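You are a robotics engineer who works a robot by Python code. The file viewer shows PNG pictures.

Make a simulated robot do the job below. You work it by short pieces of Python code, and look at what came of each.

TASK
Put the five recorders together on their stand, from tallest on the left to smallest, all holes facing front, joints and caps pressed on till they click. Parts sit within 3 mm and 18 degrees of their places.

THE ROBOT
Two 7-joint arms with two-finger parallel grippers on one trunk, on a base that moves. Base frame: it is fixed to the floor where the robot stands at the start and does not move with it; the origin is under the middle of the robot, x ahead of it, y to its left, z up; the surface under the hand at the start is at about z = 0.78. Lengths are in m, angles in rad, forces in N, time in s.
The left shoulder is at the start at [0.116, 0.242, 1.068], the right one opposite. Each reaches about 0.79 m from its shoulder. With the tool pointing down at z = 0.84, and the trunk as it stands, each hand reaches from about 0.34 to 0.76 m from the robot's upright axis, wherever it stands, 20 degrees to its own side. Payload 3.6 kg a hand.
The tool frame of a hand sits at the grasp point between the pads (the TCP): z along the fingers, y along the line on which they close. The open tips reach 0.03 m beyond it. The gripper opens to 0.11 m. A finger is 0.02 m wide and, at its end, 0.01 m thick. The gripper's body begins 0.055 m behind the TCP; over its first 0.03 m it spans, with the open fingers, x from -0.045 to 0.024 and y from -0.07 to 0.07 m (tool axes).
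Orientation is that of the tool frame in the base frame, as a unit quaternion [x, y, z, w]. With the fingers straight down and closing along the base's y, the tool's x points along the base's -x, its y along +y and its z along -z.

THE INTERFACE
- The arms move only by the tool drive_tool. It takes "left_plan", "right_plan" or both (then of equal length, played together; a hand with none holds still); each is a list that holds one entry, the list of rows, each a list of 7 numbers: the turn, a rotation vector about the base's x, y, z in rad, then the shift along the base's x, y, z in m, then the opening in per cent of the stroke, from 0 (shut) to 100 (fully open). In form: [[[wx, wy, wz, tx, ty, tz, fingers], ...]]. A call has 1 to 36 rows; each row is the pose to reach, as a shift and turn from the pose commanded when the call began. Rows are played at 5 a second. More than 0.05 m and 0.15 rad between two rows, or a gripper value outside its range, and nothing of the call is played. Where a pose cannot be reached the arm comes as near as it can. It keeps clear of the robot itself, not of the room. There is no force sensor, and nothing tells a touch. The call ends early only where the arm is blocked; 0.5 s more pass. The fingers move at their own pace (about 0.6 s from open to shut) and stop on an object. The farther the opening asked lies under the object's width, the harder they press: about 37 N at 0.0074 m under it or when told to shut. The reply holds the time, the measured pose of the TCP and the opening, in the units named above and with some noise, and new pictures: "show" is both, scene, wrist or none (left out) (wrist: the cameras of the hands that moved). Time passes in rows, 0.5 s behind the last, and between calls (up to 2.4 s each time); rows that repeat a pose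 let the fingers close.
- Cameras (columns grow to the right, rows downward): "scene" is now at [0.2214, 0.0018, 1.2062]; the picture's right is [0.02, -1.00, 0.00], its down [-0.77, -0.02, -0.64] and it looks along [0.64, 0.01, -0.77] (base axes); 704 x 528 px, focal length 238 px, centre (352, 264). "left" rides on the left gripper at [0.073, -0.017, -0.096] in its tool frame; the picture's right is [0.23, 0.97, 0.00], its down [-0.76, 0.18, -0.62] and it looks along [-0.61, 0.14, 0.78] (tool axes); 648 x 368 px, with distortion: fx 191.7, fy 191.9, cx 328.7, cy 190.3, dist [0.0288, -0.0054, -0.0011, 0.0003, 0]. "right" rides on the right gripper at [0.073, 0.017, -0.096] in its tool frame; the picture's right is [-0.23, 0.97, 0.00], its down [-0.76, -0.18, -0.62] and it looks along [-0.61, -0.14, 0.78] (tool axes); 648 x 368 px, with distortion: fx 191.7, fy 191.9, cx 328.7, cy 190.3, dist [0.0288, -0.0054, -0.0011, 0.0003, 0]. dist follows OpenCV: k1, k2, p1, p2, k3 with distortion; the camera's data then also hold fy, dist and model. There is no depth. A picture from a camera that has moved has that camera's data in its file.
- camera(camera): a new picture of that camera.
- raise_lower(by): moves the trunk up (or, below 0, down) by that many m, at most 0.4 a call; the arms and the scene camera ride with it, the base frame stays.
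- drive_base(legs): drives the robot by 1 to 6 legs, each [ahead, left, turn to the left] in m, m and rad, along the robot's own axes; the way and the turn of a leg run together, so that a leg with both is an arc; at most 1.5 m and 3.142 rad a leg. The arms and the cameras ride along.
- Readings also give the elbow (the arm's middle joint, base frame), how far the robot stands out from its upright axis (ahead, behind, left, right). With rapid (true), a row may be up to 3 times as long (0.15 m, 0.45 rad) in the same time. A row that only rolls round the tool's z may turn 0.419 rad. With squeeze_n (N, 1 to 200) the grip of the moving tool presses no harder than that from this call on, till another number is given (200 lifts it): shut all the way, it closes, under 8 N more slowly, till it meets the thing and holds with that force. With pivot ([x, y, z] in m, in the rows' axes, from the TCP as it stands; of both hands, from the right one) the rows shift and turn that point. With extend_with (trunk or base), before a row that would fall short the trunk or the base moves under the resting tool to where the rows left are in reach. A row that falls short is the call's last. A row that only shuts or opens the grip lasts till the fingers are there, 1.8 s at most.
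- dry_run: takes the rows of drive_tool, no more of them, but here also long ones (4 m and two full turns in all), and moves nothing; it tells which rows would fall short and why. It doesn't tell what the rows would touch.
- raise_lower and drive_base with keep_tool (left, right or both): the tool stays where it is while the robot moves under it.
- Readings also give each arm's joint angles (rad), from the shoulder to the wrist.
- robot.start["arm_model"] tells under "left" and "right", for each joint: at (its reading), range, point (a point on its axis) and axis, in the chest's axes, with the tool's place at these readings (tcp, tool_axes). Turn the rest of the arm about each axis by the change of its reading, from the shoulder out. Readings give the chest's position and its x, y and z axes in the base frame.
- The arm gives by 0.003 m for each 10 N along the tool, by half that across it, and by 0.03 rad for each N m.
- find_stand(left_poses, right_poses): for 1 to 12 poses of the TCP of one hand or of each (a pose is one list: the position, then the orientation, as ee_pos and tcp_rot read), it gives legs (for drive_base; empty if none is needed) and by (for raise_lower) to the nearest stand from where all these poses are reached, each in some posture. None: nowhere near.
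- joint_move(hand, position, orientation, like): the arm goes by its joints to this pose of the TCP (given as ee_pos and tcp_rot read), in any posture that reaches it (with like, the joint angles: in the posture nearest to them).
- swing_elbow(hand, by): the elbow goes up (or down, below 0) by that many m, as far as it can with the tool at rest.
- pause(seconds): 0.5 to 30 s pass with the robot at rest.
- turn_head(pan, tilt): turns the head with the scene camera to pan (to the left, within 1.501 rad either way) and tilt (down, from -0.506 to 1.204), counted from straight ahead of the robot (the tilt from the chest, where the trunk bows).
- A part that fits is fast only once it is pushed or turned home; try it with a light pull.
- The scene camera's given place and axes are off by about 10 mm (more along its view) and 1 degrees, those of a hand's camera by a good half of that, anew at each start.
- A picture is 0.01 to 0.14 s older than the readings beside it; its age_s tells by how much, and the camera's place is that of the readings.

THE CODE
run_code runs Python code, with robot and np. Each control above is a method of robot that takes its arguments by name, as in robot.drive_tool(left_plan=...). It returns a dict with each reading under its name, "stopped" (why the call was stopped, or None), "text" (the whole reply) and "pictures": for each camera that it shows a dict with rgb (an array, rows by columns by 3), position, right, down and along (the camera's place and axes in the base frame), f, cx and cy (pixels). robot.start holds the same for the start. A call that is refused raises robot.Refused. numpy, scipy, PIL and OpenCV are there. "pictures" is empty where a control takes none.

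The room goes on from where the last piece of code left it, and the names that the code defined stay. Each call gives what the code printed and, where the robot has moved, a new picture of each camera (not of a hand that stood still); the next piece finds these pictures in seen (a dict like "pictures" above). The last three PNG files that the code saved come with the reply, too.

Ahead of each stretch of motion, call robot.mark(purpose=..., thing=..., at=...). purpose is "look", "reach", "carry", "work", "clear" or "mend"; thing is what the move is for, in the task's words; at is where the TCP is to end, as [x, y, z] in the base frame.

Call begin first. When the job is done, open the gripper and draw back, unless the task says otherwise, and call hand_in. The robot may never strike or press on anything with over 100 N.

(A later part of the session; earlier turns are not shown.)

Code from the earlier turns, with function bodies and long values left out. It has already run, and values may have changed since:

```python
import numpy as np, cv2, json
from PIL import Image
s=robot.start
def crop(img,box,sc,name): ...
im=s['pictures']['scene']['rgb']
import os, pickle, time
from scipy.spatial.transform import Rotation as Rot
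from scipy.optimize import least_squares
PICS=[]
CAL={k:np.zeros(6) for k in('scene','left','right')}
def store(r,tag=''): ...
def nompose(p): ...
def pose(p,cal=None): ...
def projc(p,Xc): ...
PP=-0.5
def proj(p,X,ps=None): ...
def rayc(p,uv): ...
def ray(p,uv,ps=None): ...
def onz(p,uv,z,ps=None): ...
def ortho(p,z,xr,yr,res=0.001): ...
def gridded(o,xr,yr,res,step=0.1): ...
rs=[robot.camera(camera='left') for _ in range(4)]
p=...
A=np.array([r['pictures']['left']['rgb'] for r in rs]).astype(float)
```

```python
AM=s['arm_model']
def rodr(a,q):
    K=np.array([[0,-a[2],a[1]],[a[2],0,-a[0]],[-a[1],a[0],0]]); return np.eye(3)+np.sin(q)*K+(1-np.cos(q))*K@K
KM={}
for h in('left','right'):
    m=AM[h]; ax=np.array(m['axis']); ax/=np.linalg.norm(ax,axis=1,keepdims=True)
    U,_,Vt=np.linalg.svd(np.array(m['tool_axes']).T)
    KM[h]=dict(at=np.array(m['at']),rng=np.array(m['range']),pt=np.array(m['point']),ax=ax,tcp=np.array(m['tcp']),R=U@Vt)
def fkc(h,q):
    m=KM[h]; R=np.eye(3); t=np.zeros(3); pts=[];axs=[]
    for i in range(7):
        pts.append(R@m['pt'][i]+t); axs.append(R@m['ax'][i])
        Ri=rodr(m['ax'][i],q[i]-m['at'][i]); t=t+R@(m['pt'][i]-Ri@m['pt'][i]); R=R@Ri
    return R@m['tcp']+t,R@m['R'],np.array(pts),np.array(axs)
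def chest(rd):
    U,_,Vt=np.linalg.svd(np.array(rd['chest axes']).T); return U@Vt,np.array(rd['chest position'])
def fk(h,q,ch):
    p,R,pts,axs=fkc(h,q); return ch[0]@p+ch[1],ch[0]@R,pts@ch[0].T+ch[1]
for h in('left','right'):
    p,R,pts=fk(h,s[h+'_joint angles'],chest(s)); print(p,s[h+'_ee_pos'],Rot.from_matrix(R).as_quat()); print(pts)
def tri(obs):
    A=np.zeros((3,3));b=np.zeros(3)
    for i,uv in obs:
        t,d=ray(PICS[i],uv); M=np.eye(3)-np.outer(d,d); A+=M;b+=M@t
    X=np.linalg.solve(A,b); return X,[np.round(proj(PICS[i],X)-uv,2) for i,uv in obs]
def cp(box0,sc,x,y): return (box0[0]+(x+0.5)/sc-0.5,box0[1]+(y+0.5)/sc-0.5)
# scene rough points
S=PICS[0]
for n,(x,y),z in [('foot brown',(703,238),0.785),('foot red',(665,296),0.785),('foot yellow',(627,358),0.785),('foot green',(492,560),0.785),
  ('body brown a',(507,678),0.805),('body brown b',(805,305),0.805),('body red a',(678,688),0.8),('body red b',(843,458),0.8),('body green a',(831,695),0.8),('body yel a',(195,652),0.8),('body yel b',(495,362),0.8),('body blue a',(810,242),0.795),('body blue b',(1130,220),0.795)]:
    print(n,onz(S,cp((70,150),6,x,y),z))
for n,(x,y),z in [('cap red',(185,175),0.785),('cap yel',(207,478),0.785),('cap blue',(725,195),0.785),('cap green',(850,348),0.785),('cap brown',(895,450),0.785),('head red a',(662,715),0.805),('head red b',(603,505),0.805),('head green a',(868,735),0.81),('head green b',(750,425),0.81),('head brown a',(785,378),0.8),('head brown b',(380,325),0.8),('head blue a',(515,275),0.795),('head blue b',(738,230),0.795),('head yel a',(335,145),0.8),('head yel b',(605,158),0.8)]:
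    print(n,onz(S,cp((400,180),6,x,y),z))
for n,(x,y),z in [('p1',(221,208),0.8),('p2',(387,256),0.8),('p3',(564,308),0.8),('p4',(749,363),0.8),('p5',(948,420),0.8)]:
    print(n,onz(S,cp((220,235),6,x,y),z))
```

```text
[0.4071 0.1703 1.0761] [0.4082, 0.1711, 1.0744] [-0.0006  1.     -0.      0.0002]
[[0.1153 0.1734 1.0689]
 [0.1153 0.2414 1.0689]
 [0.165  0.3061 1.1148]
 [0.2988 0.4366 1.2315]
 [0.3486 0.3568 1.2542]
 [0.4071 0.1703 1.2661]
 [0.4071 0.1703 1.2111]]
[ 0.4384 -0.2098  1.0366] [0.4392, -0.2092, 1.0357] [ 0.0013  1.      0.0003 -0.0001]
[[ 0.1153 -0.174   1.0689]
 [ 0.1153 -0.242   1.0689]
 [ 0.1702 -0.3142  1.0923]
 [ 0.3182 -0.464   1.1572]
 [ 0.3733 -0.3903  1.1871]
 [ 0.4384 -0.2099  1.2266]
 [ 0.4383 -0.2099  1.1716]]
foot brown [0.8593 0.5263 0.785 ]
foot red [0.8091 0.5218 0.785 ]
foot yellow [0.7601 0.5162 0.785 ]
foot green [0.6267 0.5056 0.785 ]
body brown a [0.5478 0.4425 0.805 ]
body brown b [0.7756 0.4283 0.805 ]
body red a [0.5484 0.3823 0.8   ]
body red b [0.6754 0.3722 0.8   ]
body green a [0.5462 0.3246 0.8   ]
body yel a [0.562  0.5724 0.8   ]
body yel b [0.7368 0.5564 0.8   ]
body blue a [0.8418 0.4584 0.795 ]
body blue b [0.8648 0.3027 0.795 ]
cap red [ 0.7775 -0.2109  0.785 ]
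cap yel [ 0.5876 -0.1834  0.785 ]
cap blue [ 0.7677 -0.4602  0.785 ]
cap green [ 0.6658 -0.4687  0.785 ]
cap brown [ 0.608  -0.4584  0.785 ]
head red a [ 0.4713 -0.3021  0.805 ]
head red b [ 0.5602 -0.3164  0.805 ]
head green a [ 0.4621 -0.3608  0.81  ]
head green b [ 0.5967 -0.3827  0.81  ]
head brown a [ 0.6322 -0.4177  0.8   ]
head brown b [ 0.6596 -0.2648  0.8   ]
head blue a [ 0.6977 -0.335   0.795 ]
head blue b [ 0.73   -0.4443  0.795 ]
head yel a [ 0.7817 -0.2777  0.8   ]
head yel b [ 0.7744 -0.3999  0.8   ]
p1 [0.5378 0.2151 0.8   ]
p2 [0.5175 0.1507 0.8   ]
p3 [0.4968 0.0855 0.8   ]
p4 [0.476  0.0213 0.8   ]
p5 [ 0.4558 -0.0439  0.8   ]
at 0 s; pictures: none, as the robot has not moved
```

```python
def Rtool(yaw,pitch,roll=0):
    # pitch: 0 = straight down, 90 = horizontal pointing along heading yaw; roll about tool z; roll 0 = camera toward robot / below
    R0=np.diag([-1.,1,-1])
    return Rot.from_euler('z',yaw,degrees=True).as_matrix()@Rot.from_euler('y',-pitch,degrees=True).as_matrix()@R0@Rot.from_euler('z',roll,degrees=True).as_matrix()
def P7(p,R): return [float(x) for x in p]+[float(x) for x in Rot.from_matrix(R).as_quat()]
def fs(**k):
    try: r=robot.find_stand(**k); print(r['text'])
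    except robot.Refused as e: print('ref',e)
fs(left_poses=[P7((0.86,0.526,0.87),Rtool(0,0))])
fs(left_poses=[P7((0.86,0.526,0.87),Rtool(20,35))])
fs(left_poses=[P7((0.86,0.526,0.87),Rtool(0,0)),P7((0.54,0.215,0.88),Rtool(-18,0)),P7((0.456,-0.044,0.86),Rtool(-18,0))])
fs(left_poses=[P7((0.54,0.215,0.98),Rtool(-18,90)),P7((0.456,-0.044,0.90),Rtool(-18,90))])
fs(right_poses=[P7((0.54,0.215,1.12),Rtool(-18,90)),P7((0.456,-0.044,0.99),Rtool(-18,90))])
fs(left_poses=[P7((0.85,0.38,0.815),Rtool(0,0))])
fs(right_poses=[P7((0.78,-0.34,0.815),Rtool(0,0))])
```

```text
legs: [[0.15, 0.3, 0.0], [0.0, 0.0, -0.524]]
by: -0.1
legs: [[0.15, 0.3, 0.0]]
by: -0.1
legs: [[0.15, 0.3, 0.0], [0.0, 0.0, -0.524]]
by: -0.1
legs: []
by: 0.0
legs: [[0.0, 0.15, 0.0]]
by: 0.1
legs: [[0.15, 0.3, 0.0], [0.0, 0.0, -0.524]]
by: -0.1
legs: [[0.075, -0.075, 0.0], [0.0, 0.0, 0.524]]
by: -0.1
at 0 s; pictures: scene
```

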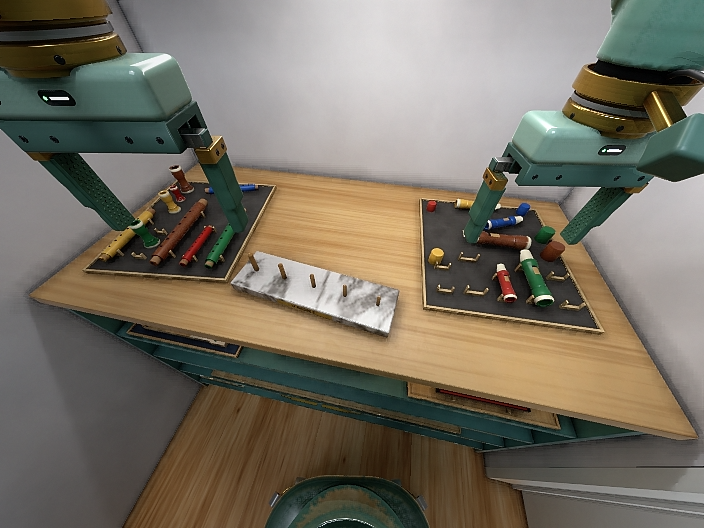

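```python
r=robot.dry_run(left_plan=[[[0,0,0,0.1,0.1,-0.1,100],[0,0,0,0.2,0.3,-0.2,100],[0,0,0,0.35,0.35,-0.2,100]]])
print(r.keys()); print(r['text'])
r=robot.dry_run(left_plan=[[[0,0,0,0.1,0.1,-0.1,100]]])
print(r.keys()); print(r['text'])
```

```text
dict_keys(['stopped', 'text', 'left hand would fall short', 'pictures'])
left hand would fall short: row 3 (row 3: the arm is stretched; short by 0.098 m and 0.0 rad; no clear posture reaches the last pose from here; it does with the base 0.2 m ahead and 0.0 to the left; with extend_with the robot looks for a place from which the rows are in reach)
dict_keys(['stopped', 'text', 'every row is in reach', 'pictures'])
every row is in reach
at 0 s; pictures: scene
```

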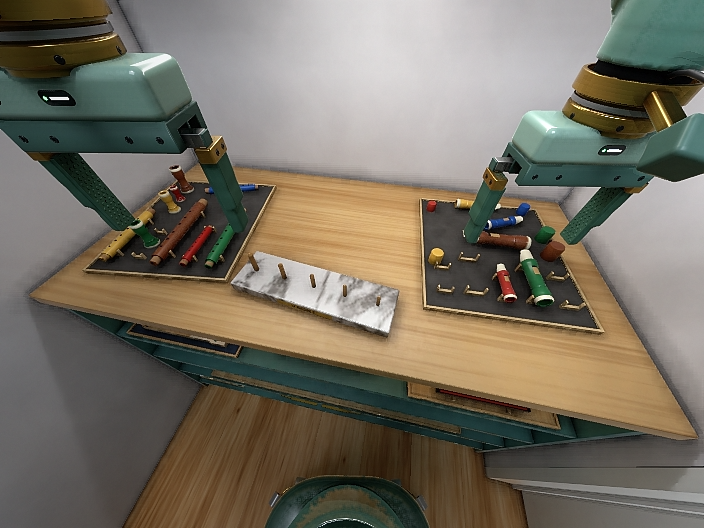

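```python
RD={a:b for a,b in s.items() if a not in('pictures','text','arm_model')}
def upd(r):
    global RD
    RD=dict(RD); RD.update({a:b for a,b in r.items() if a not in('pictures','text')})
    if r.get('stopped'): print('STOPPED',r['stopped']); print(r['text'])
    return r
def snap(cam,n=4,tag=''):
    ps=[robot.camera(camera=cam)['pictures'][cam] for _ in range(n)]
    d=dict(ps[-1]); d['rgb']=np.clip(np.mean([p['rgb'].astype(np.float32) for p in ps],0)+0.5,0,255).astype(np.uint8)
    d['cam']=cam; d['tag']=tag; d['rd']=dict(RD); PICS.append(d); return len(PICS)-1
PICS.clear()
print([snap(c,6,'start') for c in('scene','right','left')])
robot.mark(purpose='reach',thing='recorder feet on the left tray',at=[0.54,0.25,1.074])
r=upd(robot.drive_base(legs=[[0.098,0.162,-0.18]]))
print(r['text'])
print([snap(c,6,'base1') for c in('scene','right','left')])
```

```text
[0, 1, 2]
time_s: 2.2
left_ee_pos: [0.5454, 0.2467, 1.0747]
left_tcp_rot: [0.089, 0.996, 0.0, 0.0]
left_width: 0.11
left_joint angles: [2.588, 0.766, -1.752, 2.059, 2.861, -1.998, 1.927]
left_elbow: [0.4835, 0.5304, 1.2321]
right_ee_pos: [0.5067, -0.1322, 1.0352]
right_tcp_rot: [0.09, 0.996, 0.001, -0.001]
right_width: 0.11
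right_joint angles: [2.243, 0.878, -1.508, 2.054, -1.951, 2.217, -2.702]
right_elbow: [0.3439, -0.3647, 1.158]
trunk travel left (down, up): [-0.186, 0.577]
robot x, y, heading: [0.1115, 0.1508, -0.179]
stands out: [0.495, 0.309, 0.504, 0.526]
chest position: [0.2076, 0.1349, 1.0713]
chest axes: [[0.9475, -0.1731, -0.269], [0.1796, 0.9837, -0.0004], [0.2647, -0.048, 0.9631]]
head pan, tilt: [0.021, 0.878]
[3, 4, 5]
at 2 s; pictures: scene, right, left
```

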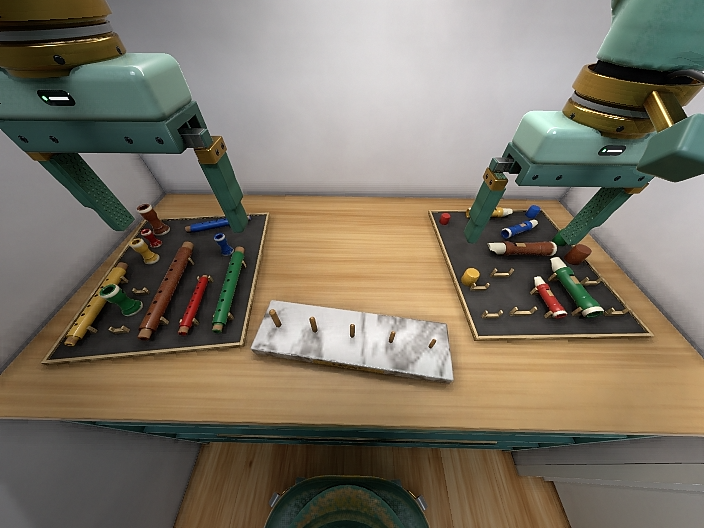

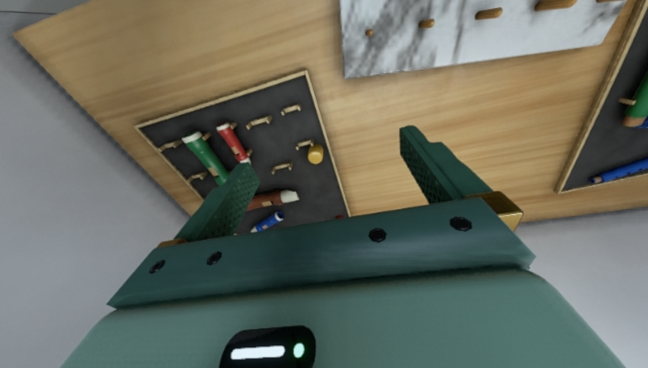

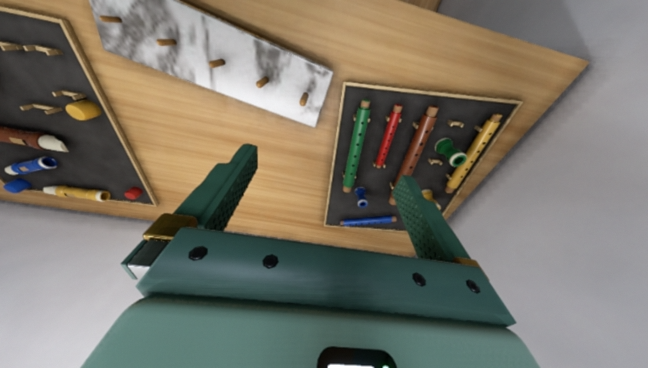

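```python
def zoom(i,box,sc,name,gamma=1.0,draw=None,ticks=True):
    p=PICS[i]; x0,y0,x1,y1=box
    H,W=p['rgb'].shape[:2]; x0=max(0,int(x0));y0=max(0,int(y0));x1=min(W,int(x1));y1=min(H,int(y1))
    c=cv2.resize(p['rgb'][y0:y1,x0:x1],None,fx=sc,fy=sc,interpolation=cv2.INTER_CUBIC)
    if gamma!=1: c=(255*(c/255.)**gamma).astype(np.uint8)
    c=np.ascontiguousarray(c)
    if draw:
        for pts,col in draw:
            q=(np.asarray(pts).reshape(-1,2)-[x0,y0]+0.5)*sc-0.5
            for a in q:
                if np.all(np.abs(a)<1e4): cv2.circle(c,(int(round(a[0]*16)),int(round(a[1]*16))),16,col,-1,cv2.LINE_AA,4)
    if ticks:
        st=10 if sc>=5 else 20
        for x in range(-(-x0//st)*st,x1,st):
            X=int((x-x0+0.5)*sc); cv2.line(c,(X,0),(X,6),(0,255,255),1); cv2.putText(c,str(x),(X-12,18),0,0.38,(0,255,255),1)
        for y in range(-(-y0//st)*st,y1,st):
            Y=int((y-y0+0.5)*sc); cv2.line(c,(0,Y),(6,Y),(0,255,255),1); cv2.putText(c,str(y),(8,Y+4),0,0.38,(0,255,255),1)
    if name: Image.fromarray(c).save(name)
    return c
zoom(3,(35,195,275,370),6,'a.png',0.75)
zoom(5,(315,70,530,240),6,'b.png',0.75)
zoom(3,(420,195,660,345),6,'c.png',0.75)
```

```text
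at 2 s; pictures: a.png, b.png, c.png
```

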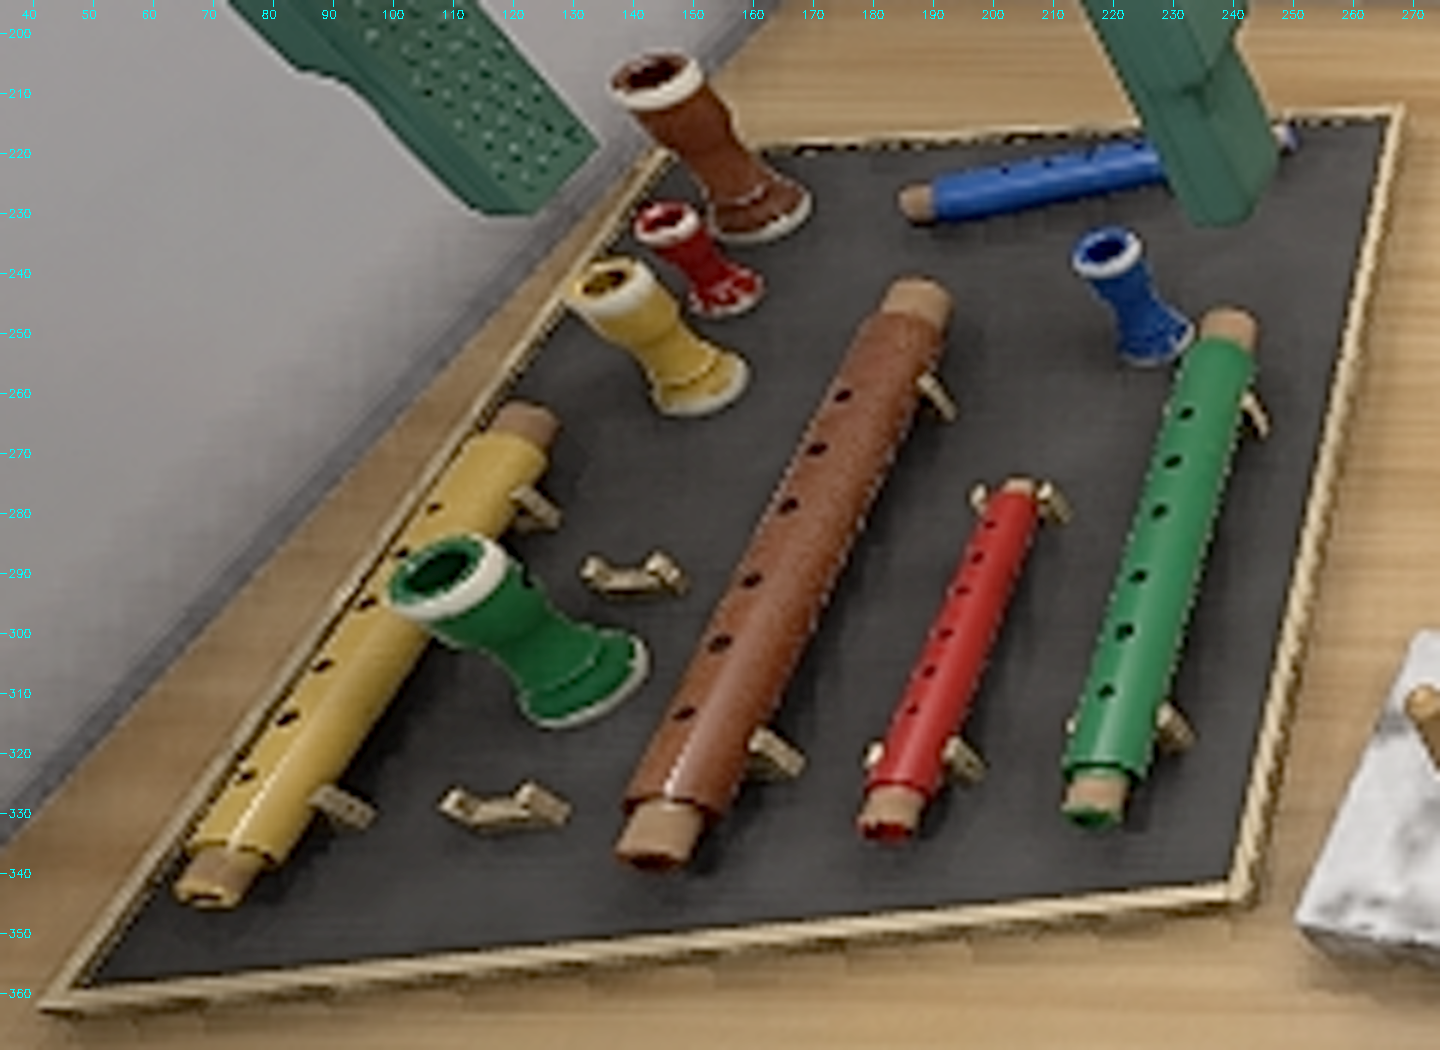

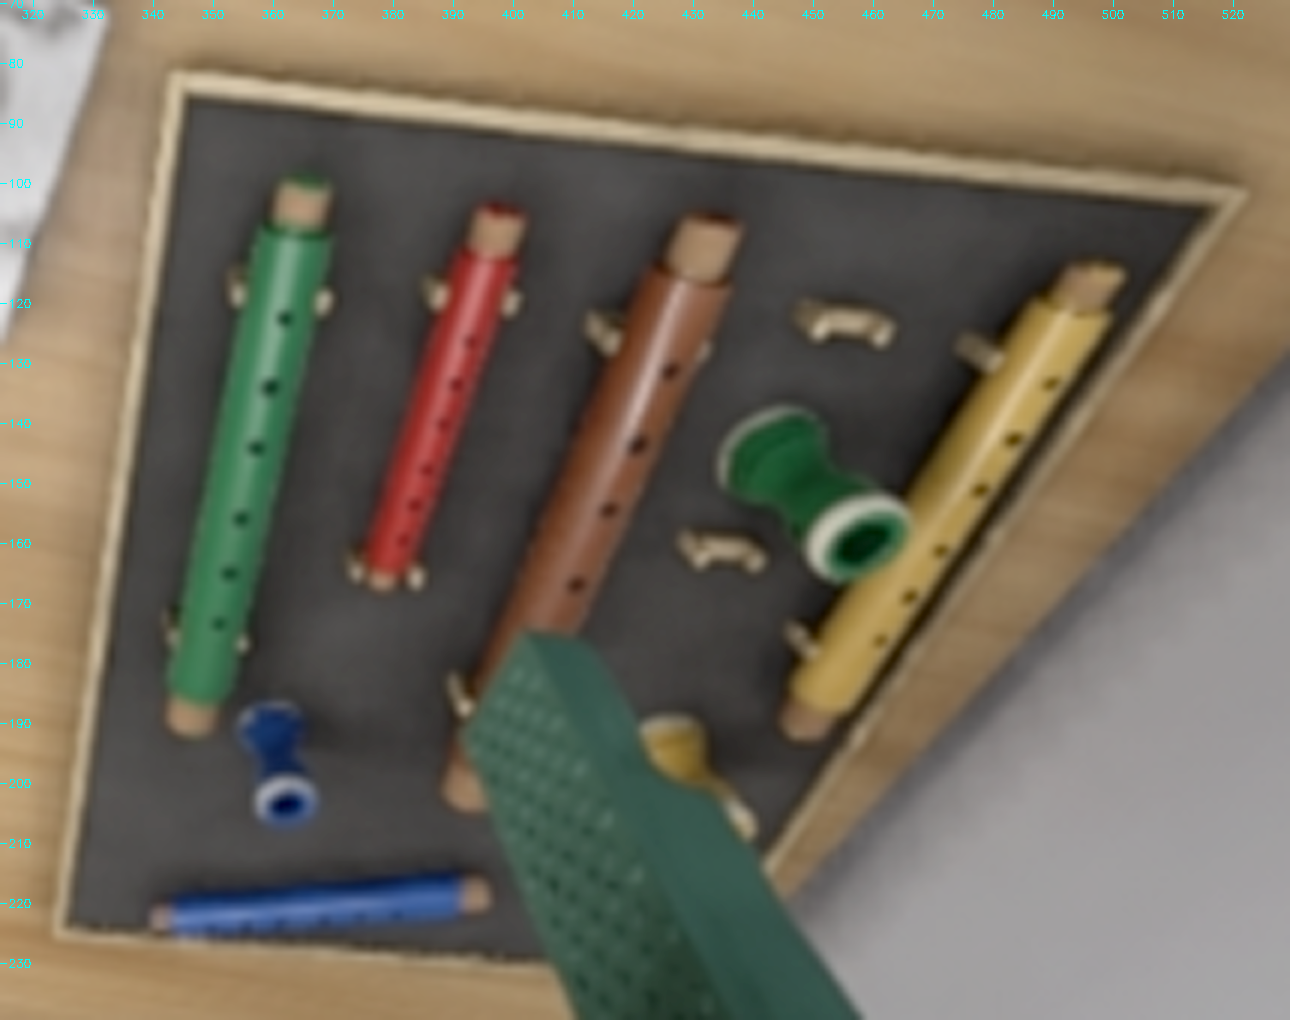

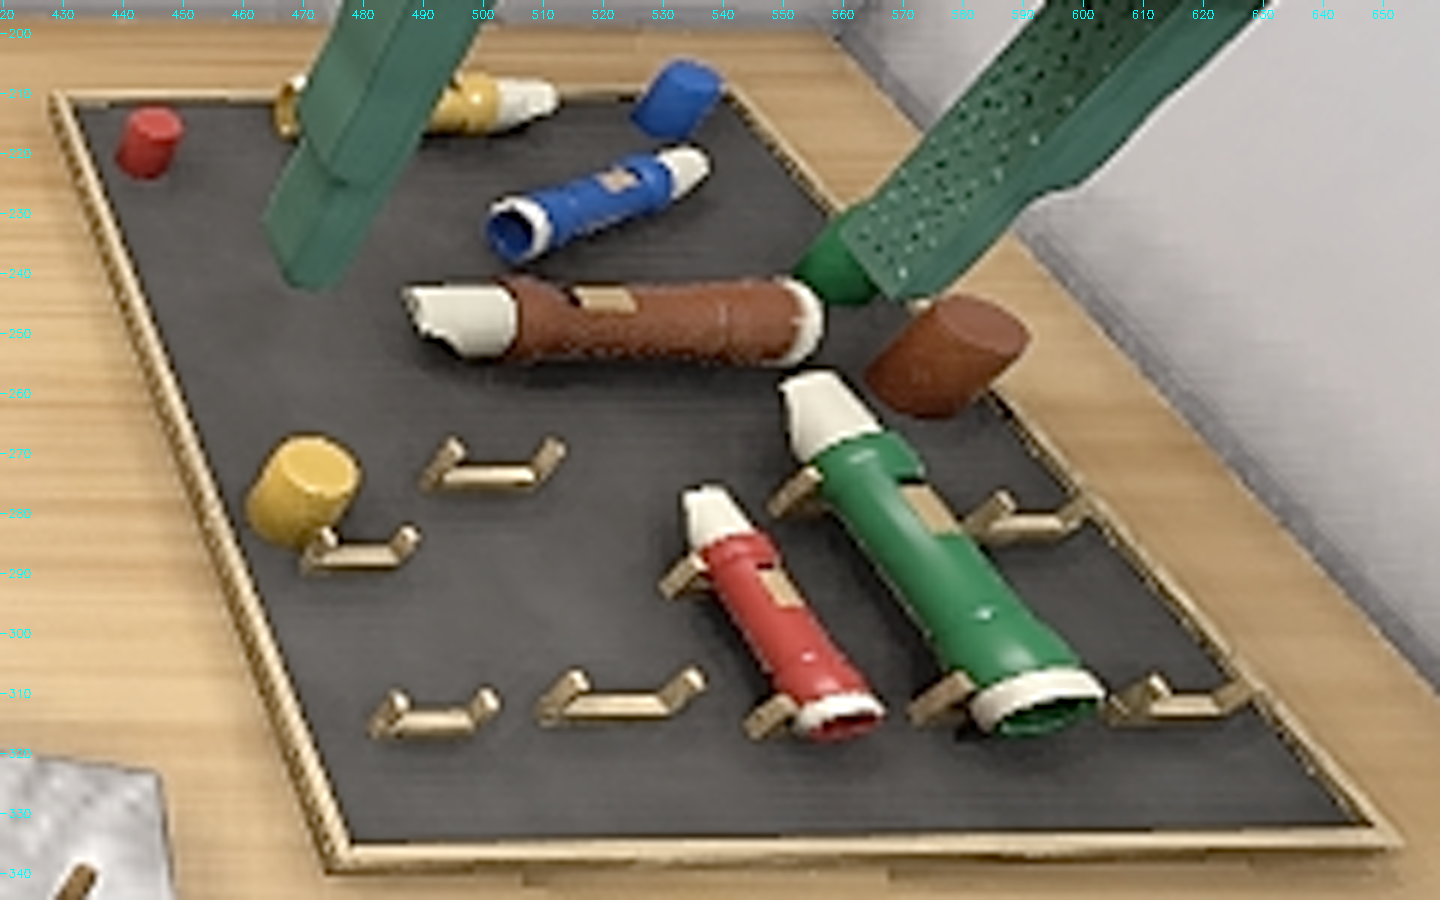

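```python
from scipy.sparse import lil_matrix
XR=(0.28,0.98); YR=(-0.6,0.7)
sift=cv2.SIFT_create(contrastThreshold=0.008,edgeThreshold=8)
def tealmask(rgb):
    hsv=cv2.cvtColor(cv2.GaussianBlur(rgb,(0,0),1.0),cv2.COLOR_RGB2HSV)
    m=((hsv[...,0]>72)&(hsv[...,0]<100)&(hsv[...,1]>45)).astype(np.uint8)
    m=cv2.morphologyEx(m,cv2.MORPH_OPEN,np.ones((3,3),np.uint8)); m=cv2.morphologyEx(m,cv2.MORPH_CLOSE,np.ones((9,9),np.uint8))
    return cv2.dilate(m,np.ones((7,7),np.uint8))
FE={}
def feats(i,z=0.79,res=0.001):
    p=PICS[i]; o=ortho(p,z,XR,YR,res)
    q=dict(p); mk=255*(1-tealmask(p['rgb'])); mk[:3]=0;mk[-3:]=0;mk[:,:3]=0;mk[:,-3:]=0; q['rgb']=mk.astype(np.uint8)
    m=(ortho(q,z,XR,YR,res)>200).astype(np.uint8); m=cv2.erode(m,np.ones((9,9),np.uint8))
    g=cv2.GaussianBlur(cv2.cvtColor(o,cv2.COLOR_RGB2GRAY),(0,0),0.8)
    k,d=sift.detectAndCompute(g,m)
    pt=np.array([a.pt for a in k])-0.25; X=np.stack([XR[1]-pt[:,1]*res,YR[1]-pt[:,0]*res,np.full(len(pt),z)],1)
    FE[i]=dict(X=X,uv=proj(p,X),d=d,ang=np.array([a.angle for a in k]),sz=np.array([a.size for a in k]))
def match(i,j,maxd=0.035):
    a,b=FE[i],FE[j]; D=np.sqrt(np.maximum(0,(a['d']**2).sum(1)[:,None]+(b['d']**2).sum(1)[None]-2*a['d']@b['d'].T))
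    G=np.linalg.norm(a['X'][:,None]-b['X'][None],axis=2); da=np.abs((a['ang'][:,None]-b['ang'][None]+180)%360-180)
    D[(G>maxd)|(da>25)]=1e4
    jb=D.argmin(1); ia=D.argmin(0); out=[]
    for k in range(len(jb)):
        srt=np.partition(D[k],1)[:2]
        if ia[jb[k]]==k and srt[0]<230 and srt[0]<0.75*srt[1] and a['sz'][k]<16: out.append((i,j,*a['uv'][k],*b['uv'][jb[k]]))
    return out
for i in range(6): feats(i)
M=[]
for i in range(6):
    for j in range(i):
        m=match(i,j); M+=m; print(i,j,len(m),end=' | ')
M=np.array(M)
def pairres(M,poses):
    out=np.zeros(len(M)); Xs=np.zeros((len(M),3))
    for i,j in set(map(tuple,M[:,:2].astype(int))):
        k=(M[:,0]==i)&(M[:,1]==j); t1,d1=ray(PICS[i],M[k,2:4],poses[i]); t2,d2=ray(PICS[j],M[k,4:6],poses[j])
        n=np.cross(d1,d2); nn=np.linalg.norm(n,axis=1); b=t2-t1
        s1=(np.cross(b,d2)*n).sum(1)/nn**2; s2=(np.cross(b,d1)*n).sum(1)/nn**2
        Xs[k]=(t1+d1*s1[:,None]+t2+d2*s2[:,None])/2
        out[k]=(n@b)/nn/np.sqrt(s1**2+s2**2)*200
    return out,Xs
cams=['scene','right','left']
def unpack(x): 
    P={}
    for i in range(6):
        R,t=pose(PICS[i],x[6*cams.index(PICS[i]['cam']):][:6]); e=x[18+6*i:24+6*i]
        P[i]=(Rot.from_rotvec(e[:3]).as_matrix()@R,t+e[3:])
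    return P
pri=np.r_[[0.012]*3,[0.008]*3,[0.007]*3,[0.004]*3,[0.007]*3,[0.004]*3,np.tile([0.0005]*3+[0.0004]*3,6)]
def f(x,c):
    r=pairres(M,unpack(x))[0]/0.3; r=np.sign(r)*np.sqrt(c*c*np.log1p((r/c)**2)); return np.r_[r,x/pri]
x=np.zeros(54)
for c in(10,3,1.5): x=least_squares(f,x,args=(c,),x_scale=pri).x
r,Xs=pairres(M,unpack(x)); print('\n',np.median(np.abs(r)),x[:18].reshape(3,6),x[18:].reshape(6,6))
k=np.abs(r)<0.5
print(np.histogram(Xs[k,2],bins=np.arange(0.76,0.83,0.003)))
```

```text
1 0 62 | 2 0 75 | 2 1 19 | 3 0 528 | 3 1 69 | 3 2 154 | 4 0 53 | 4 1 87 | 4 2 27 | 4 3 53 | 5 0 57 | 5 1 33 | 5 2 86 | 5 3 87 | 5 4 40 | 
 0.16255483046344724 [[ 0.0146 -0.0007  0.0005  0.0094  0.0003  0.0003]
 [ 0.0002 -0.0098 -0.0004  0.0067  0.004   0.004 ]
 [-0.0037  0.0005  0.0048 -0.0002 -0.0059 -0.0057]] [[-0.0002  0.     -0.0004 -0.     -0.0005  0.    ]
 [ 0.0002 -0.0002 -0.0003  0.0002 -0.0001  0.0001]
 [ 0.      0.      0.0003 -0.0002  0.0005 -0.    ]
 [ 0.0002 -0.0001  0.0004  0.0001  0.0005 -0.    ]
 [-0.0002  0.0002  0.0003 -0.0001  0.0001 -0.0001]
 [-0.     -0.     -0.0003  0.0001 -0.0006  0.    ]]
(array([  2,   7,   6,  20,  52,  70,  48,  22,  24,  46,  23,  32, 122, 265,  68,  59,  64,  42,  22,  12,   6,   5,   1]), array([0.76 , 0.763, 0.766, 0.769, 0.772, 0.775, 0.778, 0.781, 0.784, 0.787, 0.79 , 0.793, 0.796, 0.799, 0.802, 0.805, 0.808, 0.811, 0.814, 0.817, 0.82 ,
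       0.823, 0.826, 0.829]))
at 2 s; pictures: none, as the robot has not moved
```

```python
for k,c in enumerate(cams): CAL[c]=x[6*k:6*k+6].copy()
def eepose(rd,h): return Rot.from_quat(rd[h+'_tcp_rot']).as_matrix(),np.array(rd[h+'_ee_pos'])
for i in (1,2,4,5):
    p=PICS[i]; h=p['cam']; Rt,pt=eepose(p['rd'],h); R,t=nompose(p)
    print(h,Rt.T@(t-pt),(Rt.T@R).T.ravel())
def nommount(h):
    sg=1 if h=='left' else -1
    Ts=[];Rs=[]
    for p in PICS:
        if p['cam']==h and not p.get('bad'):
            Rt,pt=eepose(p['rd'],h); R,t=nompose(p); Ts.append(Rt.T@(t-pt)); Rs.append(Rt.T@R)
    return Rot.from_matrix(np.array(Rs)).mean().as_matrix(),np.mean(Ts,0)
MNT={h:nommount(h) for h in('left','right')}
def mount(h,cal=None):
    R,t=MNT[h]; c=CAL[h] if cal is None else cal
    return R@Rot.from_rotvec(c[:3]).as_matrix(), t+R@c[3:]
def seg(a,b,n=30): return np.linspace(a,b,n)
def fingerpts(w):
    P=[]
    for sg in(1,-1):
        y=sg*w/2; y2=sg*(w/2+0.01)
        P+=[seg((0.01,y,0.03),(0.01,y,-0.05)),seg((-0.01,y,0.03),(-0.01,y,-0.05)),seg((0.01,y,0.03),(-0.01,y,0.03),10),seg((0.01,y,0.03),(0.01,y2,0.03),6),seg((0.01,y2,0.03),(0.01,y2,0.0),10)]
    P+=[seg((0.024,-0.07,-0.055),(0.024,0.07,-0.055),60)]
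    return np.vstack(P)
for i,n in((5,'a.png'),(4,'b.png')):
    p=PICS[i]; h=p['cam']
    zoom(i,(100,110,550,330),3,n,0.6,[(proj(p,fingerpts(0.11),mount(h)),(255,0,0)),(proj(p,fingerpts(0.11),MNT[h]),(255,255,0))])
```

```text
right [ 0.0728  0.0165 -0.0947] [-0.2258  0.9742  0.0024 -0.7615 -0.1749 -0.6242 -0.6076 -0.1428  0.7813]
left [ 0.0726 -0.0186 -0.0949] [ 0.2268  0.9739  0.0011 -0.7606  0.1778 -0.6244 -0.6084  0.1408  0.7811]
right [ 0.0723  0.0168 -0.0952] [-0.2278  0.9737  0.0001 -0.7607 -0.1779 -0.6243 -0.6079 -0.1422  0.7812]
left [ 0.0734 -0.0154 -0.0949] [ 0.227   0.9739  0.0009 -0.762   0.1782 -0.6226 -0.6065  0.1406  0.7825]
at 2 s; pictures: a.png, b.png
```

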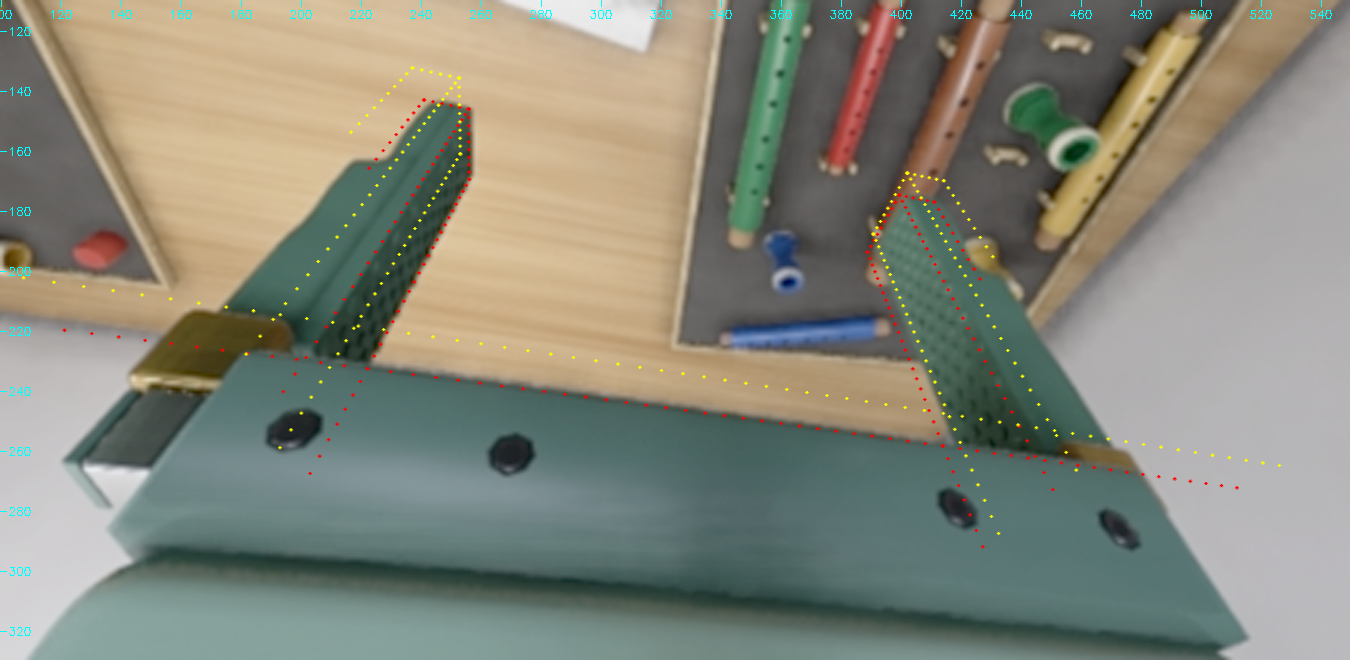

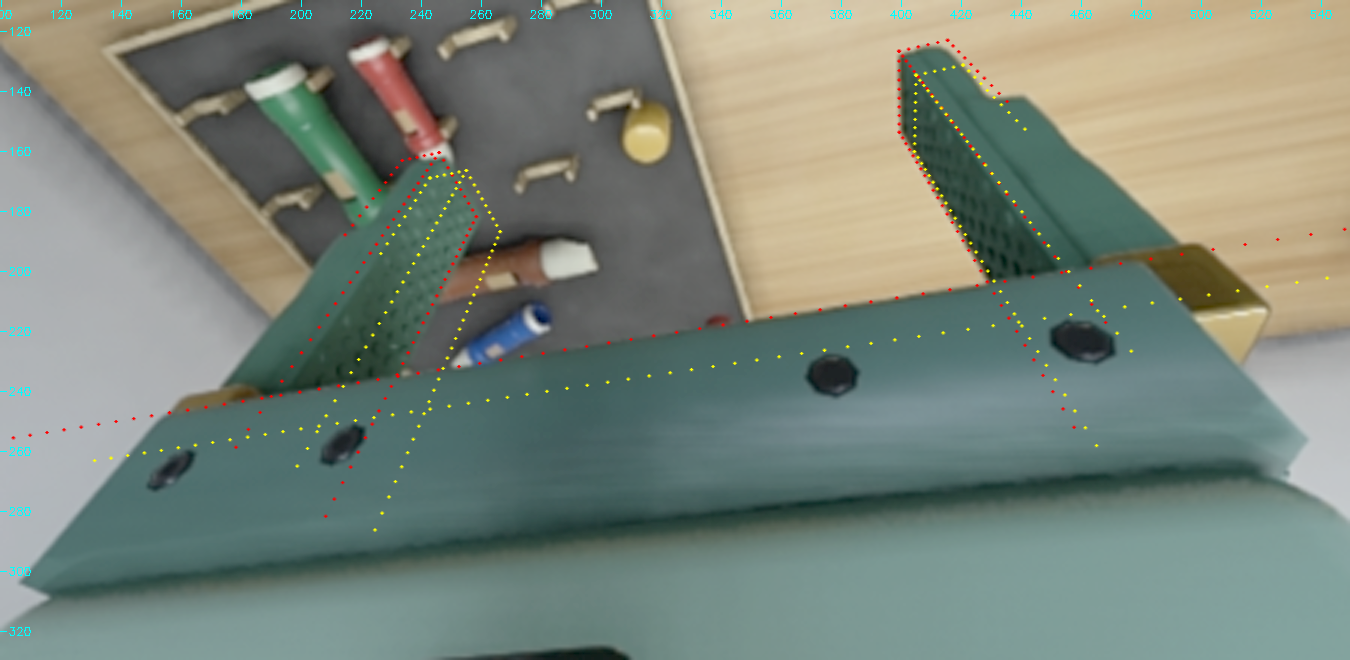

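```python
from scipy.ndimage import map_coordinates, gaussian_filter1d
def fimg(p):
    if 'F' not in p: p['F']=p['rgb'].astype(np.float32)
    return p['F']
def sample(p,uv):
    F=fimg(p); sh=uv.shape[:-1]; u=uv.reshape(-1,2)
    return np.stack([map_coordinates(F[...,c],[u[:,1],u[:,0]],order=1,mode='nearest') for c in range(3)],-1).reshape(*sh,3)
def findedge(p,uv,nrm,rng=2.5,minG=6,w=None,near=0.0):
    # strongest colour step along nrm; returns offsets and strength
    ts=np.arange(-rng-2,rng+2.01,0.25); tg=np.stack([-nrm[:,1],nrm[:,0]],1)
    prof=sum(sample(p,uv[:,None]+a*tg[:,None]+ts[None,:,None]*nrm[:,None]) for a in(-0.7,0,0.7))/3
    g=gaussian_filter1d(prof,2.4,axis=1,order=1)*4
    G=np.linalg.norm(g,axis=2) if w is None else np.maximum(0,g@np.asarray(w,float))
    ok=np.abs(ts)<=rng; Gm=np.where(ok[None],G*np.exp(-near*(ts/rng)**2)[None],0)
    loc=(G>=np.roll(G,1,1))&(G>=np.roll(G,-1,1)); Gm=Gm*loc
    k=np.clip(Gm.argmax(1),1,len(ts)-2); n=np.arange(len(k))
    a,b,c=G[n,k-1],G[n,k],G[n,k+1]; off=ts[k]+0.25*0.5*(a-c)/np.minimum(a-2*b+c,-1e-6)
    H,W=p['rgb'].shape[:2]; good=(Gm[n,k]>minG*0.5)&(b>minG)&(uv[:,0]>3)&(uv[:,0]<W-4)&(uv[:,1]>3)&(uv[:,1]<H-4)
    return off,good,b
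def lineobs(p,ps,a,b,n,rng=2.5,**k):
    X=seg(a,b,n); uv=proj(p,X,ps); d=proj(p,X+(np.array(b)-a)*1e-3,ps)-uv; d/=np.linalg.norm(d,axis=1,keepdims=True); nr=np.stack([-d[:,1],d[:,0]],1)
    off,g,_=findedge(p,uv,nr,rng,**k); return X[g],(uv+off[:,None]*nr)[g],nr[g]
def blob(p,uv,r=6,thr=0.5):
    uv=np.array(uv,float)
    for _ in range(3):
        x0,y0=np.round(uv).astype(int); ys,xs=np.mgrid[y0-r:y0+r+1,x0-r:x0+r+1]; m=(xs-uv[0])**2+(ys-uv[1])**2<=r*r
        G=fimg(p)[ys,xs].max(2) ; hi=np.percentile(G[m],80); lo=np.percentile(G[m],3); w=np.clip((hi-G)/(hi-lo)-0.25,0,0.35)*m
        uv=np.array([(w*xs).sum(),(w*ys).sum()])/w.sum()
    return uv
SCR=[] # (pic,hand,k,uv) k: 0..3 from -y to +y in tool
for i in(2,5):
    for k,uv in enumerate([(197.5,252.5),(270,260.5),(418.5,279),(473,286)]): SCR.append((i,'left',k,blob(PICS[i],uv,13 if k<2 else 11)))
for i in(1,4):
    for k,uv in enumerate([(156.5,266),(213.5,257.5),(377,234.5),(460.5,223.5)]): SCR.append((i,'right',k,blob(PICS[i],uv,11 if k<2 else 13)))
for i in(0,3):
    for k,uv in enumerate([(159.5,140.5),(129,140),(54,139.5),(23,139)]): SCR.append((i,'left',k,blob(PICS[i],uv,8)))
    for k,uv in enumerate([(641,178.5),(616.5,178),(558.5,177.5),(535,177)]): SCR.append((i,'right',k,blob(PICS[i],uv,6)))
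for a in SCR: print(a)
FED=[]
for i in(1,2,4,5):
    p=PICS[i];h=p['cam'];ps=mount(h); dr=[]
    for sg in(1,-1):
        for kind,a,b,n in(('pad',(-0.01,sg*0.055,0.026),(-0.01,sg*0.055,-0.005),14),('tip',(0.006,sg*0.055,0.03),(-0.007,sg*0.055,0.03),7)):
            X,uv,nr=lineobs(p,ps,a,b,n,2.5,minG=10); FED.append((i,kind,X,uv,nr)); dr.append((uv,(255,0,0)))
    X,uv,nr=lineobs(p,ps,(0.024,-0.03,-0.055),(0.024,0.012,-0.055),20) if h=='left' else lineobs(p,ps,(0.024,-0.012,-0.055),(0.024,0.03,-0.055),20)
    FED.append((i,'body',X,uv,nr)); dr.append((uv,(255,0,0)))
    if i in(4,5): zoom(i,(170,110,480,280),4,'ab'[i-4]+'.png',0.6,dr)
zoom(3,(0,90,704,260),2,'c.png',0.7,[(np.array([a[3] for a in SCR if a[0]==3]),(255,0,0))])
```

```text
(2, 'left', 0, array([197.8257, 252.525 ]))
(2, 'left', 1, array([270.1652, 260.3598]))
(2, 'left', 2, array([418.5731, 278.7519]))
(2, 'left', 3, array([472.3539, 285.6899]))
(5, 'left', 0, array([197.8434, 252.4596]))
(5, 'left', 1, array([270.3179, 260.0986]))
(5, 'left', 2, array([418.6052, 278.8457]))
(5, 'left', 3, array([472.3702, 285.8212]))
(1, 'right', 0, array([156.9677, 266.1409]))
(1, 'right', 1, array([214.0818, 257.7284]))
(1, 'right', 2, array([376.937 , 234.5001]))
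(1, 'right', 3, array([460.1423, 223.2144]))
(4, 'right', 0, array([156.9521, 266.1437]))
(4, 'right', 1, array([213.9512, 257.677 ]))
(4, 'right', 2, array([376.9411, 234.5214]))
(4, 'right', 3, array([460.21  , 223.3009]))
(0, 'left', 0, array([159.4991, 140.3754]))
(0, 'left', 1, array([128.6444, 139.8067]))
(0, 'left', 2, array([ 53.9865, 139.1356]))
(0, 'left', 3, array([ 23.5944, 138.86  ]))
(0, 'right', 0, array([640.6735, 178.0125]))
(0, 'right', 1, array([616.3786, 177.7744]))
(0, 'right', 2, array([558.4757, 177.0775]))
(0, 'right', 3, array([534.5524, 176.7242]))
(3, 'left', 0, array([159.1472, 140.3186]))
(3, 'left', 1, array([128.4103, 139.9088]))
(3, 'left', 2, array([ 53.7014, 139.16  ]))
(3, 'left', 3, array([ 22.9709, 138.8173]))
(3, 'right', 0, array([640.9025, 178.2375]))
(3, 'right', 1, array([616.8832, 177.8737]))
(3, 'right', 2, array([558.7053, 177.2497]))
(3, 'right', 3, array([534.6373, 177.0018]))
at 2 s; pictures: a.png, b.png, c.png
```

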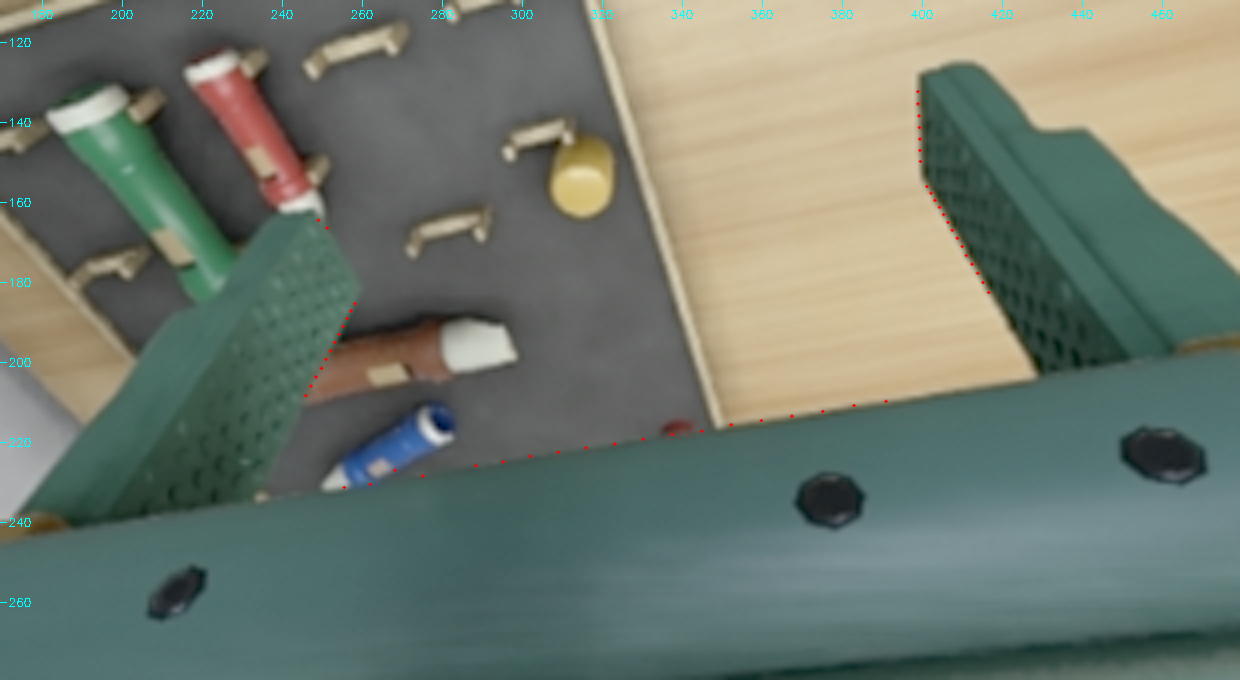

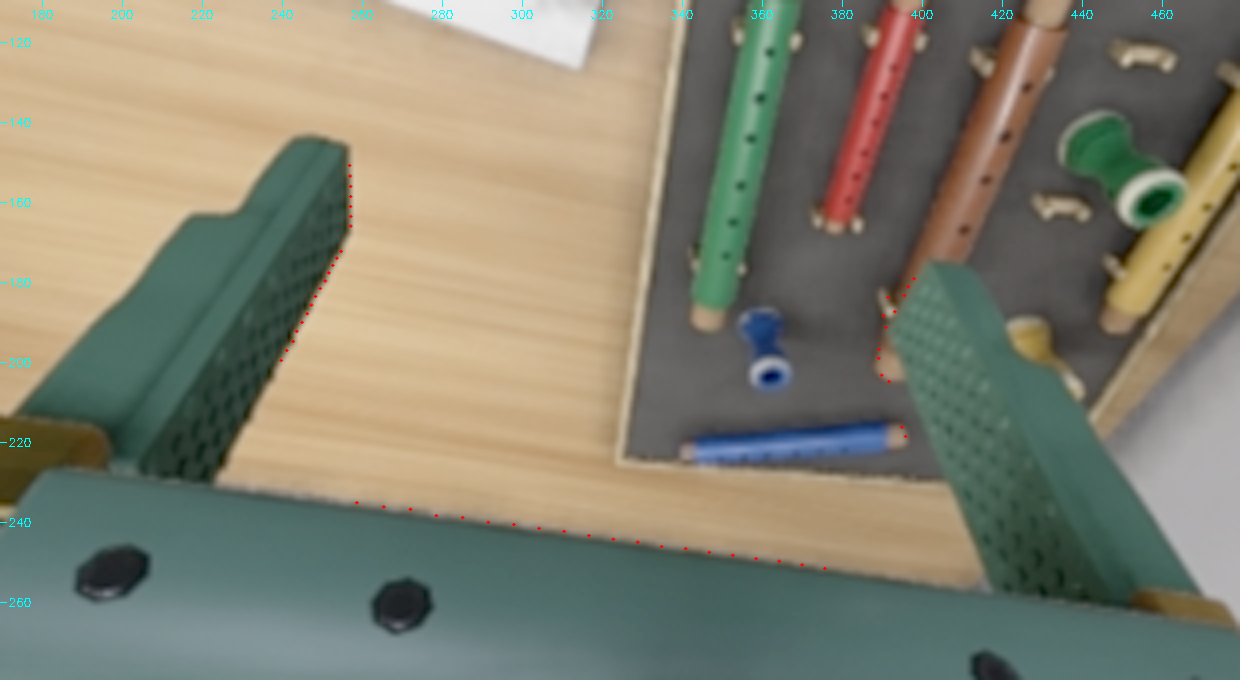

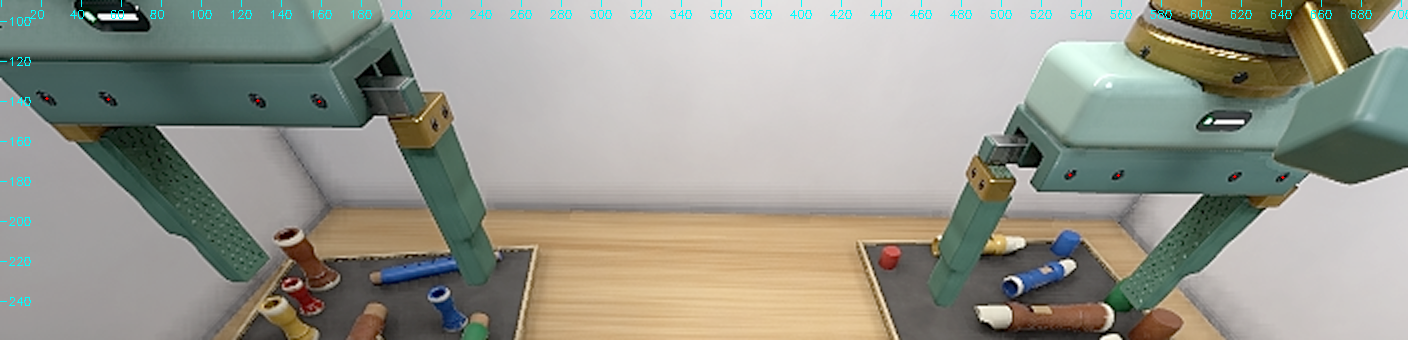

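```python
def toolpose(p,Pw=None):
    # tool pose from the given (noise free) camera place
    R,t=nompose(p); Rm,tm=MNT[p['cam']]; Rt=R@Rm.T; return Rt,t-Rt@tm
def refreshMNT():
    Ts=[];Rs=[]; Mx=np.diag([1,-1,1.]); Mc=np.diag([-1,1,1.]); seen_=set()
    for p in PICS:
        h=p['cam']
        if h=='scene' or p.get('bad') or (h,p['rd']['time_s']) in seen_: continue
        seen_.add((h,p['rd']['time_s']))
        Rt,pt=eepose(p['rd'],h); R,t=nompose(p); T=Rt.T@(t-pt); Rr=Rt.T@R
        if h=='right': T=Mx@T; Rr=Mx@Rr@Mc
        Ts.append(T); Rs.append(Rr)
    R=Rot.from_matrix(np.array(Rs)).mean().as_matrix(); T=np.mean(Ts,0)
    T=np.clip(T,np.array([0.073,-0.017,-0.096])-0.0005,np.array([0.073,-0.017,-0.096])+0.0005)
    MNT['left']=(R,T); MNT['right']=(Mx@R@Mc,Mx@T); return np.mean(Ts,0),np.std(Ts,0),len(Ts)
print(refreshMNT())
HANDPIC={(0,'left'):2,(0,'right'):1,(3,'left'):5,(3,'right'):4}
FED=[f for f in FED]
def rob(r,c): return np.sign(r)*np.sqrt(c*c*np.log1p((r/c)**2))
def BA(ids,M,sp=(0.0003,0.0002),cs=(3,1.5),verbose=True):
    n=len(ids); idx={i:k for k,i in enumerate(ids)}
    g0=np.array([0.025,-0.063,0.027,0.055,0.03,0.01,0.055,0.024,-0.055]); gs=np.array([0.002,0.005,0.005,0.005,0.0007,0.0005,0.0003,0.0004,0.0004])
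    pri=np.r_[[0.012]*3,[0.008]*3,[0.007]*3,[0.004]*3,[0.007]*3,[0.004]*3,gs,np.tile([sp[0]]*3+[sp[1]]*3,n)]
    def un(x):
        P={}
        for i in ids:
            R,t=pose(PICS[i],x[6*cams.index(PICS[i]['cam']):][:6]); e=x[27+6*idx[i]:33+6*idx[i]]
            P[i]=(Rot.from_rotvec(e[:3]).as_matrix()@R,t+e[3:])
        return P
    def parts(x):
        P=un(x); g=g0+x[18:27]; r1=pairres(M,P)[0]; r2=[];r3=[]
        for i,h,k,uv in SCR:
            X=np.array([g[0],[-g[3],-g[2],g[2],g[3]][k],g[1]])
            if PICS[i]['cam']=='scene':
                Rt,tt=toolpose(PICS[HANDPIC[i,h]]); r2.append(proj(PICS[i],Rt@X+tt,P[i])-uv)
            else: r2.append(proj(PICS[i],X,mount(h,x[6*cams.index(h):][:6]))-uv)
        for i,kind,X,uv,nr in FED:
            h=PICS[i]['cam']; X=X.copy()
            if kind=='pad': X[:,0]=-g[5]; X[:,1]=np.sign(X[:,1])*g[6]
            if kind=='tip': X[:,2]=g[4]; X[:,1]=np.sign(X[:,1])*g[6]
            if kind=='body': X[:,0]=g[7]; X[:,2]=g[8]
            r3.append(((proj(PICS[i],X,mount(h,x[6*cams.index(h):][:6]))-uv)*nr).sum(1))
        return r1,np.concatenate(r2),np.concatenate(r3)
    def f(x,c):
        r1,r2,r3=parts(x); return np.r_[rob(r1/0.3,c),rob(r2/0.4,c),rob(r3/0.6,c*0.5),x/pri]
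    x=np.zeros(len(pri)); x[:18]=np.r_[CAL['scene'],CAL['right'],CAL['left']]
    for c in cs: sol=least_squares(f,x,args=(c,),x_scale=pri,max_nfev=15); x=sol.x
    r1,r2,r3=parts(x)
    if verbose:
        print('res',np.median(np.abs(r1)),np.median(np.abs(r2)),np.median(np.abs(r3))); print(x[:18].reshape(3,6)); print('geo',g0+x[18:27])
        print('sd',np.sqrt(np.diag(np.linalg.inv(sol.jac.T@sol.jac)))[:18].reshape(3,6)); print('maxpert',np.abs(x[27:].reshape(-1,6)).max(0))
    for k,c in enumerate(cams): CAL[c]=x[6*k:6*k+6].copy()
    return x,un(x)
x,P=BA(list(range(6)),M)
r,Xs=pairres(M,P); k=np.abs(r)<0.5
print(np.histogram(Xs[k,2],bins=np.arange(0.765,0.81,0.002)))
print(mount('left')[1],mount('right')[1])
```

```text
(array([ 0.0728, -0.0168, -0.0949]), array([0.0004, 0.0011, 0.0002]), 4)
res 0.17136188679415307 0.1558550762404991 0.14109196362562604
[[ 0.0215  0.0049 -0.0014  0.0091  0.0021  0.0002]
 [-0.0076 -0.0148 -0.0003  0.0066  0.0034  0.0017]
 [-0.0057 -0.0059  0.003  -0.0008 -0.006  -0.0053]]
geo [ 0.0237 -0.0635  0.0249  0.0455  0.0303  0.0098  0.0555  0.0236 -0.0551]
sd [[0.0016 0.0007 0.0005 0.0003 0.0005 0.0005]
 [0.0016 0.0008 0.0007 0.0001 0.0004 0.0005]
 [0.0016 0.0007 0.0005 0.0001 0.0004 0.0005]]
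maxpert [0.0003 0.0003 0.0004 0.0004 0.0004 0.0001]
(array([  3,   3,   4,   3,  15,  28,  53,  37,  32,  31,  15,  13,  38,  22,  17,  23,  14, 103, 246,  39,  41,  45]), array([0.765, 0.767, 0.769, 0.771, 0.773, 0.775, 0.777, 0.779, 0.781, 0.783, 0.785, 0.787, 0.789, 0.791, 0.793, 0.795, 0.797, 0.799, 0.801, 0.803, 0.805,
       0.807, 0.809]))
[ 0.0804 -0.0194 -0.0959] [ 0.0677  0.0224 -0.0963]
at 2 s; pictures: none, as the robot has not moved
```

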